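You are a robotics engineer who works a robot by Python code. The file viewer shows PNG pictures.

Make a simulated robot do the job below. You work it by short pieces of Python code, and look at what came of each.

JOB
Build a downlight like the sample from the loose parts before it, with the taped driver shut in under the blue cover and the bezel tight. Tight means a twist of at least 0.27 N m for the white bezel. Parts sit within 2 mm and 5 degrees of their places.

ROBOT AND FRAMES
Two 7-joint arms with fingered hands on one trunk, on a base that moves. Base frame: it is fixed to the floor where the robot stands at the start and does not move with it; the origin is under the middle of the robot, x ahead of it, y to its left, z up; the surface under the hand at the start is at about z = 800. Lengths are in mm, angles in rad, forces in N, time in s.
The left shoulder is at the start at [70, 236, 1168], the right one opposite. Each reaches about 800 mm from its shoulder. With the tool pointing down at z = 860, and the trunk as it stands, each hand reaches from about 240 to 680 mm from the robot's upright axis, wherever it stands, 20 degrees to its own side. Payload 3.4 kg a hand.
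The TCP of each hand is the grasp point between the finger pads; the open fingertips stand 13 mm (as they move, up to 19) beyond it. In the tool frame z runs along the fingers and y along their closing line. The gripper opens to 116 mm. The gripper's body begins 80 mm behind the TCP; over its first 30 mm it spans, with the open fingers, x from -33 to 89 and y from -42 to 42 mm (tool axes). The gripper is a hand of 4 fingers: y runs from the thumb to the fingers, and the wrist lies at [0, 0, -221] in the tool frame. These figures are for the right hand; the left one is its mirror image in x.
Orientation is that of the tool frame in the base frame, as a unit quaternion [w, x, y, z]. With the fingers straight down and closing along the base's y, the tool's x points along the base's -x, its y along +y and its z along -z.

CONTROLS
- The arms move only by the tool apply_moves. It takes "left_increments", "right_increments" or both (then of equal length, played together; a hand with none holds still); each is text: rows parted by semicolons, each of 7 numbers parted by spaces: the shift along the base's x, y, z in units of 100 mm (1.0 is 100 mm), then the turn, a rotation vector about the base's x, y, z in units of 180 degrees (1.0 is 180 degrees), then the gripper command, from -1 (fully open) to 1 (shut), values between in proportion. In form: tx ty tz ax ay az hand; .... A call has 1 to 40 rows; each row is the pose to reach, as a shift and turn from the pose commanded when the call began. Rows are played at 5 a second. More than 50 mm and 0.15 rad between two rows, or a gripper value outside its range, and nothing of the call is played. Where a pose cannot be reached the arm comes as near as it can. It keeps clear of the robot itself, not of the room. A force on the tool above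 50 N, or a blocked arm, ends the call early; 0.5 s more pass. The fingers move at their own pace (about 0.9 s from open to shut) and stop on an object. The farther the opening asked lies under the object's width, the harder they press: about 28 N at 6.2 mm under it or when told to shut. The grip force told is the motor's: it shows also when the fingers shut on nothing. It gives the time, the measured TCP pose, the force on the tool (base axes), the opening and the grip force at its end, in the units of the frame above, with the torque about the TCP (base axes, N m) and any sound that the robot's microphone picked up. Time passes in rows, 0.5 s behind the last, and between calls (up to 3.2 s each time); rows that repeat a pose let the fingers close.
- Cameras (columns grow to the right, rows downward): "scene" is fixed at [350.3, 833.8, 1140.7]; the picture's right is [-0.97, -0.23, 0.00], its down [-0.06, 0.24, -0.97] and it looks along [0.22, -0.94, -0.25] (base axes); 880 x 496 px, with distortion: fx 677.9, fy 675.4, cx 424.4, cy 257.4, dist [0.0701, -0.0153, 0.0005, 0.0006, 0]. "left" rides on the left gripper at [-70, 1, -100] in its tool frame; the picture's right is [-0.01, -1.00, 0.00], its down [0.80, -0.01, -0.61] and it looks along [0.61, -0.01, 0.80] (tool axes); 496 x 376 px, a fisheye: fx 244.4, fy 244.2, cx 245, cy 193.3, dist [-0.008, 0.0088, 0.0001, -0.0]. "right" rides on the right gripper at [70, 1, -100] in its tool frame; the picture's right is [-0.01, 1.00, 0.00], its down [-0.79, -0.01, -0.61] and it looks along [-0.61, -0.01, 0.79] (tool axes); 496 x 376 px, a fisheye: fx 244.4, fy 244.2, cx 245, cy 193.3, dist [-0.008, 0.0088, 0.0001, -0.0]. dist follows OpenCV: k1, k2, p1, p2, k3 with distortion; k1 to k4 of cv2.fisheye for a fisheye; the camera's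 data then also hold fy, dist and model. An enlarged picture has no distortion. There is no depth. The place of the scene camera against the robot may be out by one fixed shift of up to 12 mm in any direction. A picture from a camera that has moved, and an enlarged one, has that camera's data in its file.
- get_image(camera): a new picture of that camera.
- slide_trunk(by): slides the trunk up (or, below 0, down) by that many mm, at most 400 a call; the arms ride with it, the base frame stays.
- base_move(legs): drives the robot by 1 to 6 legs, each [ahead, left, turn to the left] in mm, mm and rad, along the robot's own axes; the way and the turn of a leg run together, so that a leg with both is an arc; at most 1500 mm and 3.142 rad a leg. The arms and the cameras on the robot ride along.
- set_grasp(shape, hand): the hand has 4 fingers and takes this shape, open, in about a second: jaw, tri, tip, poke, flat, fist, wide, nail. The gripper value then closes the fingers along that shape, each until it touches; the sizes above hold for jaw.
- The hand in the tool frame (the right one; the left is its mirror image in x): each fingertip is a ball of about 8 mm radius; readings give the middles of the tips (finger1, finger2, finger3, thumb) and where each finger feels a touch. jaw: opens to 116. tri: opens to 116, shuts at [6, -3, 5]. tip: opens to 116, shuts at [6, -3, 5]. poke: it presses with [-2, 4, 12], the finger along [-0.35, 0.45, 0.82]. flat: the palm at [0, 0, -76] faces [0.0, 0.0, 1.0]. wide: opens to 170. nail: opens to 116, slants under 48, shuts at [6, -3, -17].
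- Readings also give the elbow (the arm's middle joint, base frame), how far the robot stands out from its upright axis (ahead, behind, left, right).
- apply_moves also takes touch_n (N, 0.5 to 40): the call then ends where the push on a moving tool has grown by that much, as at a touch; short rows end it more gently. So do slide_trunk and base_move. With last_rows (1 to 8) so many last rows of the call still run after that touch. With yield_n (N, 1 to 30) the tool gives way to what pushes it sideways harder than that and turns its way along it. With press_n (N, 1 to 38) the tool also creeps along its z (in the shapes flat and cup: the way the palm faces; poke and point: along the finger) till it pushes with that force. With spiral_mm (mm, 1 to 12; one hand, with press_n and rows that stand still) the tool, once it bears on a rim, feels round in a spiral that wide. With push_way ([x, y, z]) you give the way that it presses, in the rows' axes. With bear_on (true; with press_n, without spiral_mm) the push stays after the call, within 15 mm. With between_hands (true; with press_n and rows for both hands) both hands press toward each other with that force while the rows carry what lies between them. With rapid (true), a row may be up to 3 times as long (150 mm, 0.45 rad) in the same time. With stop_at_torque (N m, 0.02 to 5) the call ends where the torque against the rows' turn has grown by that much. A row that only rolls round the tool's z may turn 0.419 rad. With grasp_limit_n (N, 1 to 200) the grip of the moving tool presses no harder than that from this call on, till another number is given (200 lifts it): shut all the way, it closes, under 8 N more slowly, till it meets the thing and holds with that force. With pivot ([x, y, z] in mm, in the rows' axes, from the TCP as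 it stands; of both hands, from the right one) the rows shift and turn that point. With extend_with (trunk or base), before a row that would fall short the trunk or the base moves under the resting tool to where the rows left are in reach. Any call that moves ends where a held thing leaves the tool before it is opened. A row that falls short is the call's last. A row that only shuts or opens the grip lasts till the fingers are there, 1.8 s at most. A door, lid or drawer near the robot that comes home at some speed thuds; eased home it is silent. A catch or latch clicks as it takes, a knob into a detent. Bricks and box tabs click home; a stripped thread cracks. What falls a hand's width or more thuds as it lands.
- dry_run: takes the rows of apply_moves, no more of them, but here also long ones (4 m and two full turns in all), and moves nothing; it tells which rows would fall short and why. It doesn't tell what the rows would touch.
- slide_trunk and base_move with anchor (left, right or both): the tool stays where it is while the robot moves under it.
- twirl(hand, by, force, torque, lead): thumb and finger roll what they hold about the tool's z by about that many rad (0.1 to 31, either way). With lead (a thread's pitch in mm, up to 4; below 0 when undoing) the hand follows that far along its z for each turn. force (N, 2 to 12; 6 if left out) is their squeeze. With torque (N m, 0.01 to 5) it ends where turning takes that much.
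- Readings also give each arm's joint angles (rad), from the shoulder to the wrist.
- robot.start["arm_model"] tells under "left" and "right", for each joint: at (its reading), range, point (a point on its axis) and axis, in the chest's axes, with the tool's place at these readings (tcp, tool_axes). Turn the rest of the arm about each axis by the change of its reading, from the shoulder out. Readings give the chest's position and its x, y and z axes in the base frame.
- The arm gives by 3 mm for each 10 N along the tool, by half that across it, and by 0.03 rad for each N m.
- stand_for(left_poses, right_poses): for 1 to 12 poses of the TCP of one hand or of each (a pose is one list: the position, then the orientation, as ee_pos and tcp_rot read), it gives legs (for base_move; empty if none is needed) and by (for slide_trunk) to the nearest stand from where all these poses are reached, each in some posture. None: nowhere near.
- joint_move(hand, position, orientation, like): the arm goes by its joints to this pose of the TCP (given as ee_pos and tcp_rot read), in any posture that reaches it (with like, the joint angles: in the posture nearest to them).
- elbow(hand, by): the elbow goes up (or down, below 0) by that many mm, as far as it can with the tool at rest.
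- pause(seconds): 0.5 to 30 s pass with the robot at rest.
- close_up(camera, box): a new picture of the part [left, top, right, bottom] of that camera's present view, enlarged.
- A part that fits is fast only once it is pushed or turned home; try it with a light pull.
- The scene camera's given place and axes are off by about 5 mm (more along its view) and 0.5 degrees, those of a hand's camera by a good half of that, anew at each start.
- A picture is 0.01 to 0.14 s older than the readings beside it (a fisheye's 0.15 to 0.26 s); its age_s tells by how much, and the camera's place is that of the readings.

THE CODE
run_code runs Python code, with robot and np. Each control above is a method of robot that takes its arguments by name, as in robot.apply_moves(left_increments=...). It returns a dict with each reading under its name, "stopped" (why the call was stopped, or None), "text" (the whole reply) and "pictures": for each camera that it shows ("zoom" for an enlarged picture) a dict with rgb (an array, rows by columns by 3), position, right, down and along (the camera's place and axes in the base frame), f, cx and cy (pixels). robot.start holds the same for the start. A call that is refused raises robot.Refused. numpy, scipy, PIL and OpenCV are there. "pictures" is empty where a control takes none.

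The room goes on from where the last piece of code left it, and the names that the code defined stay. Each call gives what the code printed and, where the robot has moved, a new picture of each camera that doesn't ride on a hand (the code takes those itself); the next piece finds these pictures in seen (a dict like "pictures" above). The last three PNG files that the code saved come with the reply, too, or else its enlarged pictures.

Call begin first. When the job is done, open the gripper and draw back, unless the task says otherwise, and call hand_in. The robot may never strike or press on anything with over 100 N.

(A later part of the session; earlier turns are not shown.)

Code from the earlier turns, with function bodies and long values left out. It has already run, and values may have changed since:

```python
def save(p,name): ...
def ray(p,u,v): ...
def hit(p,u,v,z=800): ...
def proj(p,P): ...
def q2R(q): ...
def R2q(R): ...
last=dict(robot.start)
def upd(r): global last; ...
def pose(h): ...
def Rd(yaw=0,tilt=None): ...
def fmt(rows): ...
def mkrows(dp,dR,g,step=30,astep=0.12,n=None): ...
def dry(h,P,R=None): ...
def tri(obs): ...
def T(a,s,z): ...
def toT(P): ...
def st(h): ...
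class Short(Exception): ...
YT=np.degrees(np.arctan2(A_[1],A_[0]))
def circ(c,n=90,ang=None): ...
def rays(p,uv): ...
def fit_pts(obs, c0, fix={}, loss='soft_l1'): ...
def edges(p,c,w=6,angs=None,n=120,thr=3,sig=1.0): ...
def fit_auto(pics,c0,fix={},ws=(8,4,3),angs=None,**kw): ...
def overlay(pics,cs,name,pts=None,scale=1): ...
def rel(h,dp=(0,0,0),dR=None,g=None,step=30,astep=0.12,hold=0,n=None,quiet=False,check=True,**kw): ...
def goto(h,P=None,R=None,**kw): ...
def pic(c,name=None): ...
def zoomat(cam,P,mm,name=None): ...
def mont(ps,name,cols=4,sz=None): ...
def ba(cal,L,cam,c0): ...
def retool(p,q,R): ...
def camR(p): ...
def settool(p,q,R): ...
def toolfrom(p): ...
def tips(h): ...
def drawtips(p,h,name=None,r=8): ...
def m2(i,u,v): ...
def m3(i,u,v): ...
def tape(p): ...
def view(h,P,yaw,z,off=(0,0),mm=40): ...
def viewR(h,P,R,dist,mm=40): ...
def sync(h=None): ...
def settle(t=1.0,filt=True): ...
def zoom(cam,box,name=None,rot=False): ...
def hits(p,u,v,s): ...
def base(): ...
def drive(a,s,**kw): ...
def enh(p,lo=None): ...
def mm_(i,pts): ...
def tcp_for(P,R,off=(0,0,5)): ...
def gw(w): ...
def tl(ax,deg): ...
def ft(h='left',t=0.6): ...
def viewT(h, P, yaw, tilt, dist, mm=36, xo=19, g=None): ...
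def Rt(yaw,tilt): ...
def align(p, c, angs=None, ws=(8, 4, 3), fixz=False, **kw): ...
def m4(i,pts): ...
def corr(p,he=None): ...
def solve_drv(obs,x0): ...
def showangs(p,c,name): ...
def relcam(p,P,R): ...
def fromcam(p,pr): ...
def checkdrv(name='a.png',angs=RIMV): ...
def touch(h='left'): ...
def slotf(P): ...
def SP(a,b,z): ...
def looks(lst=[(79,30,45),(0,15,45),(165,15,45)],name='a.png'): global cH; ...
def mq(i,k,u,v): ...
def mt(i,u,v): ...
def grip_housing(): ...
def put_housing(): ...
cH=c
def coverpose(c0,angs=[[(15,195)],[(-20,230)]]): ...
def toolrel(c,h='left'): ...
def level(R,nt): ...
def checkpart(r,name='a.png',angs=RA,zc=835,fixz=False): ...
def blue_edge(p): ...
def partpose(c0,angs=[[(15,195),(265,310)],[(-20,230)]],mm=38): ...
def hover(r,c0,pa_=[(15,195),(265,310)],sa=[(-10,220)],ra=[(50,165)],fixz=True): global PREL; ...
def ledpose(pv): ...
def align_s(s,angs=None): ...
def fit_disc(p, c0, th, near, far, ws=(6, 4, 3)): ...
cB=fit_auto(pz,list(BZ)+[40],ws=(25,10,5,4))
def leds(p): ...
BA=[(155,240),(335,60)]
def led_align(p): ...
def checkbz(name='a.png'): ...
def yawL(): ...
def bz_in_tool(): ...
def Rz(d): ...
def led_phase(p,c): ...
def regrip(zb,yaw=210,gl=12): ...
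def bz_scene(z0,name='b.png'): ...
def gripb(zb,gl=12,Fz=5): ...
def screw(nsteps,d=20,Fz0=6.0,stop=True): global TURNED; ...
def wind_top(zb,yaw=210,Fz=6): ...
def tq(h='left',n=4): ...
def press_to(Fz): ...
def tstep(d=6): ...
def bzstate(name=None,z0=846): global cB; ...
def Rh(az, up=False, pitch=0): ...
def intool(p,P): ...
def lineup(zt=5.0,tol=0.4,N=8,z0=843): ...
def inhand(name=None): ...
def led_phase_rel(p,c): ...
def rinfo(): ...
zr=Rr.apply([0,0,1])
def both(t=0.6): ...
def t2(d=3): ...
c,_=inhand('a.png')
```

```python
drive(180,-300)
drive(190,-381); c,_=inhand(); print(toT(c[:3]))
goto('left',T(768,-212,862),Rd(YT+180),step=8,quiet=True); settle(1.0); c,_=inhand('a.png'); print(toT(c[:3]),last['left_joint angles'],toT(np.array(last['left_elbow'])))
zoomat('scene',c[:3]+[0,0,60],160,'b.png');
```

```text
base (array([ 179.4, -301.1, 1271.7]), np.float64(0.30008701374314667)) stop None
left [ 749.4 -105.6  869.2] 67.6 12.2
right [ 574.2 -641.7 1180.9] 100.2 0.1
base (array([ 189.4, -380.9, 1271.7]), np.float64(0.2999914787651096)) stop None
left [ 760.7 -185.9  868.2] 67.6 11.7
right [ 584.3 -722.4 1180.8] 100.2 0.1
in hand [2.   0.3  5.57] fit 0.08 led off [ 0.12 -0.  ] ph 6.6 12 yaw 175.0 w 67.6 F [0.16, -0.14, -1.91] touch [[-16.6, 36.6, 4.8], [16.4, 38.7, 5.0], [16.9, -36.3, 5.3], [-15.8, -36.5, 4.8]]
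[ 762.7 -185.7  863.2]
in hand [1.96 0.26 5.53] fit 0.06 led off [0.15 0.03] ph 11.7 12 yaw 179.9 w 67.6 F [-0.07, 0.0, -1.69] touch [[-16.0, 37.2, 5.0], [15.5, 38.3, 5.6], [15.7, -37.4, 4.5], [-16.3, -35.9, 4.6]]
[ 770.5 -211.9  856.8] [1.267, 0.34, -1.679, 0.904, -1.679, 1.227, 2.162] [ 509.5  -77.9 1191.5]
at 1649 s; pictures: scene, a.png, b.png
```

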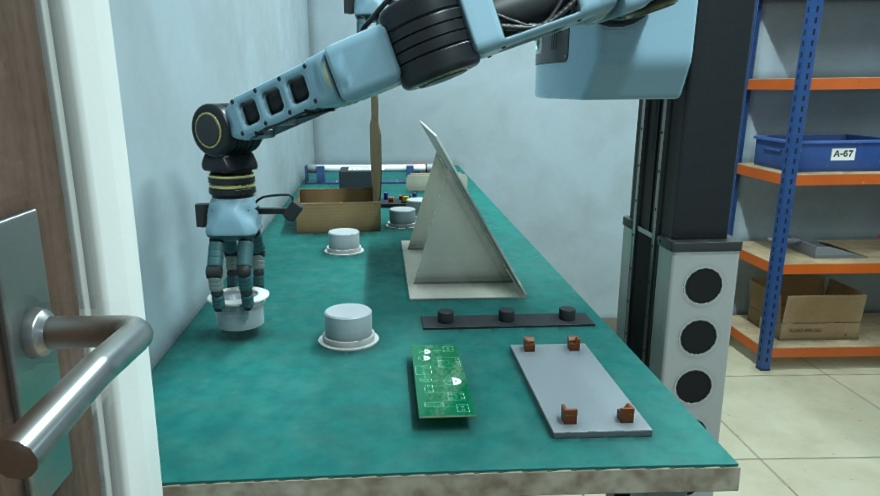

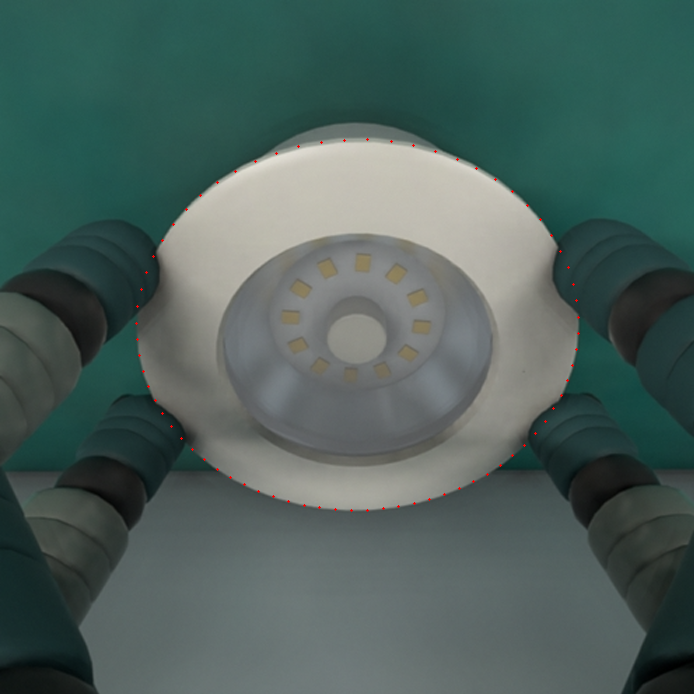

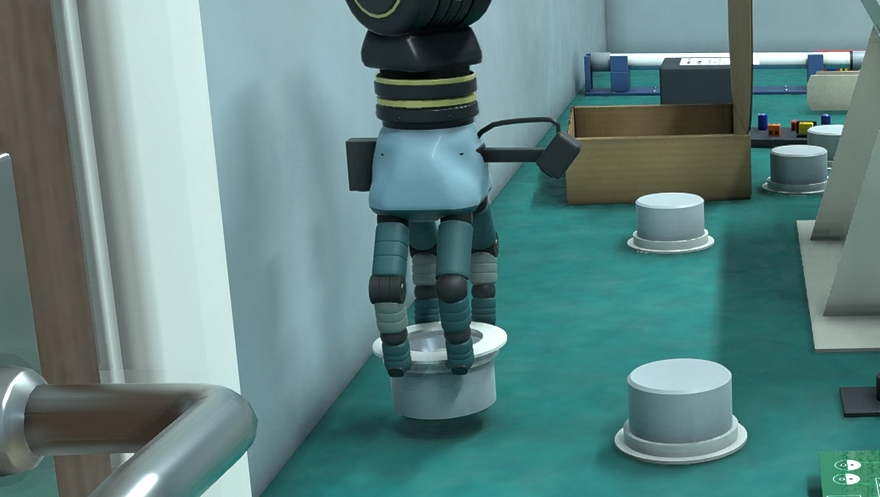

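```python
rel('left',(0,0,843+3-c[2]),step=3,quiet=True); F0,_=ft('left',0.8); print(F0)
for i in range(9):
    rel('left',(0,0,-0.8),n=1,quiet=True); F,Tq=ft('left',0.6); print(pose('left')[0].round(1),F)
    if F[2]>0.3: break
c,_=inhand()
assert abs(c[2]-843)<1.8
rel('left',(0,0,0),g=gw(74),n=1,hold=1,quiet=True)
rel('left',(0,0,0),g=gw(100),n=1,hold=2,quiet=True)
rel('left',(0,0,30),step=6,quiet=True); settle(1.0)
cH[:2]=c[:2]; bzstate('a.png',z0=843); st('left')
```

```text
[ 0.05  0.02 -1.57]
[796.4  20.8 851.4] [ 0.09 -0.03 -1.6 ]
[796.6  21.2 849.3] [ 0.25  0.   -1.67]
[796.6  21.3 849.3] [ 0.26  0.18 -1.77]
[796.6  20.7 849.3] [-0.45 -0.25 -1.54]
[796.4  20.7 848.9] [1.53 0.11 1.26]
in hand [1.92 0.2  4.62] fit 0.07 led off [0.12 0.01] ph 11.5 12 yaw 179.9 w 67.1 F [1.53, 0.11, 1.26] touch [[-15.6, 36.5, 4.8], [15.7, 37.7, 3.9], [16.8, -38.6, 4.0], [-16.5, -35.9, 4.6]]
yaw 179.9 housing [799.28  20.53] ph 11.6 12 bezel [-0.13 -0.02] 843.24 in tool [ 2.7 -1.2 33.3] F [-0.1, 0.12, -0.01] T [0.0, 0.02, 0.0] touch None
left pos [796.9  18.5 876.5] z [ 0.002  0.002 -1.   ] y [ 0.289 -0.957 -0.002] F [-0.1, 0.3, 0.1] T [0.0, 0.02, 0.0] w 100.9 gf 0.0 stop None
at 1663 s; pictures: scene, a.png
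```

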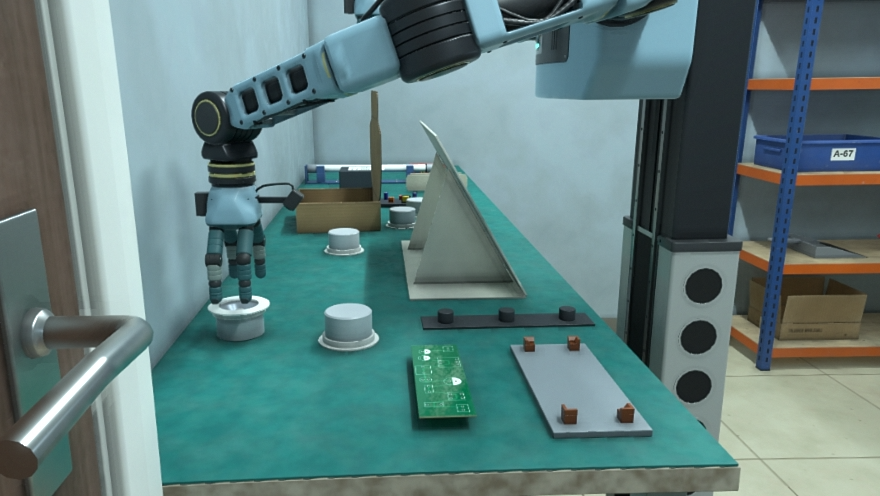

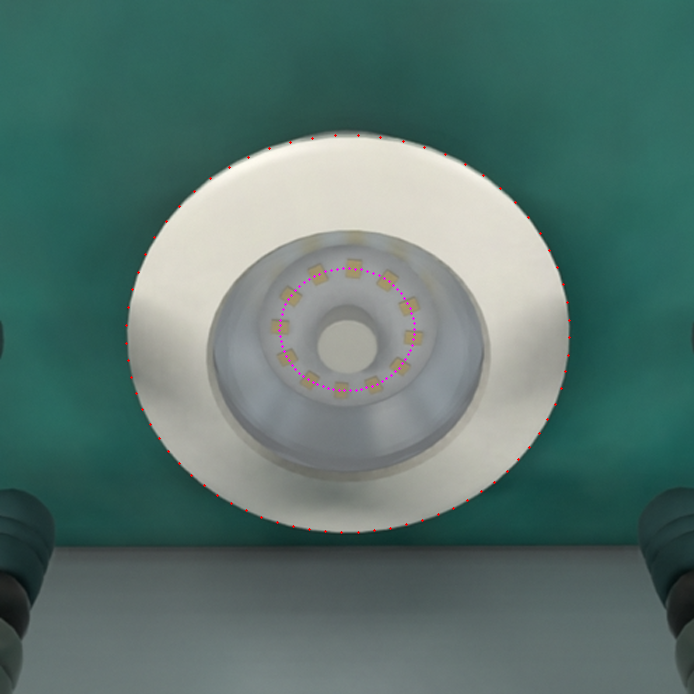

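```python
p1=zoomat('left',cB[:3],56)
goto('left',T(735,-205,950),quiet=True); settle(1.0); p2=zoomat('left',cB[:3],56)
goto('left',T(610,-110,1040),g=-1,quiet=True); settle(1.0); st('left')
s=align_s(zoomat('scene',cB[:3]-[0,0,20],55))
vd=cB[:2]-s['position'][:2]; o=np.degrees(np.arctan2(vd[1],vd[0]))
cf=fit_auto([p1,p2,s],np.r_[cB[:3],41.1,0,0],fix={3:41.1},ws=(6,4,3),angs=[BA,[(0,359)],[(o-90,o+90)]])
print('tilt deg',np.degrees(np.hypot(*cf[4:])).round(2),'height',(cf[2]-799.7).round(1))
overlay([s],[cf],'a.png',scale=1.3)
zoomat('scene',T(700,-195,825),120,'b.png');
```

```text
left pos [ 614.7   71.7 1040.6] z [ 0.    -0.002 -1.   ] y [ 0.291 -0.957  0.002] F [-0.4, -0.6, 0.2] T [0.0, 0.0, -0.01] w 116.0 gf 0.1 stop None
circle [799.31  20.38 842.75  41.1    0.    -0.  ] T [ 770.9 -212.3  842.7] err 0.13 [58, 44, 60]
tilt deg 0.35 height 43.0
at 1668 s; pictures: scene, a.png, b.png
```

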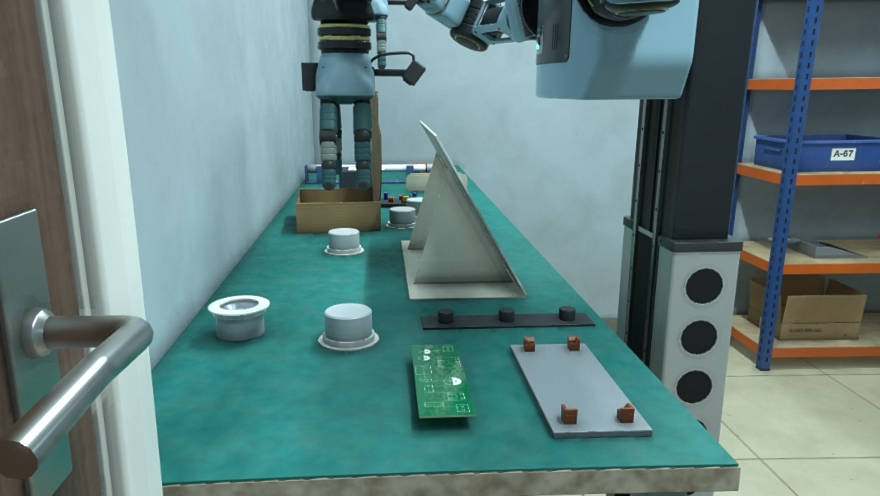

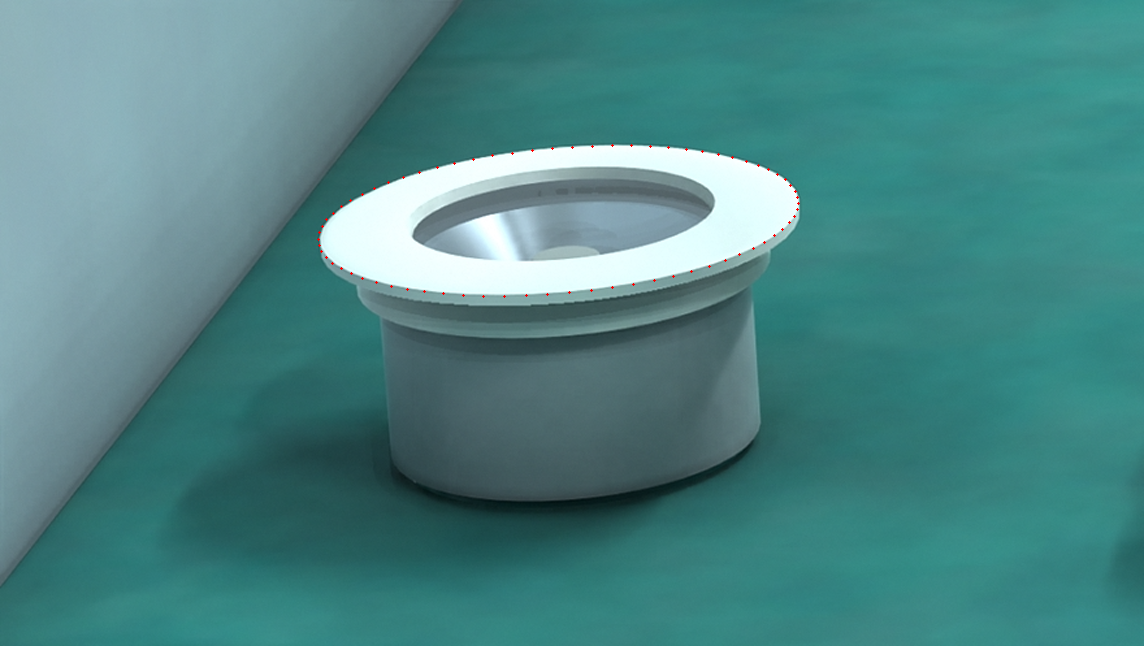

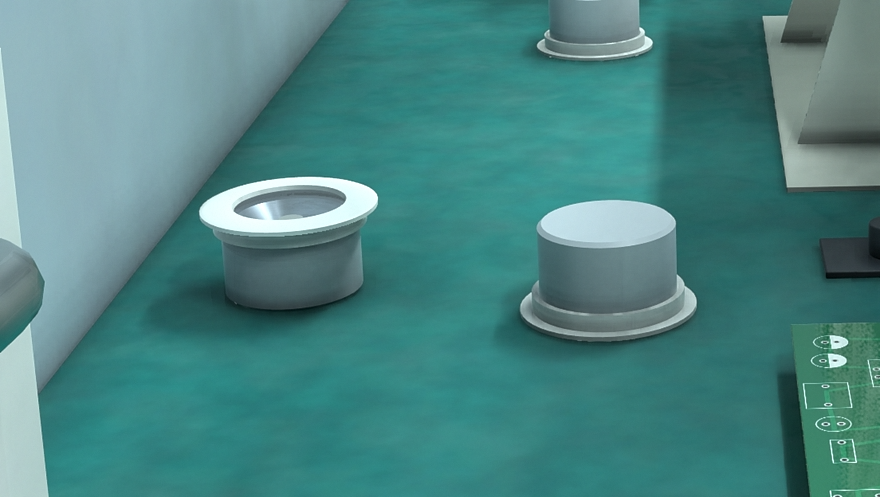

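Request:
hand_in()

```text
Handed in.
```

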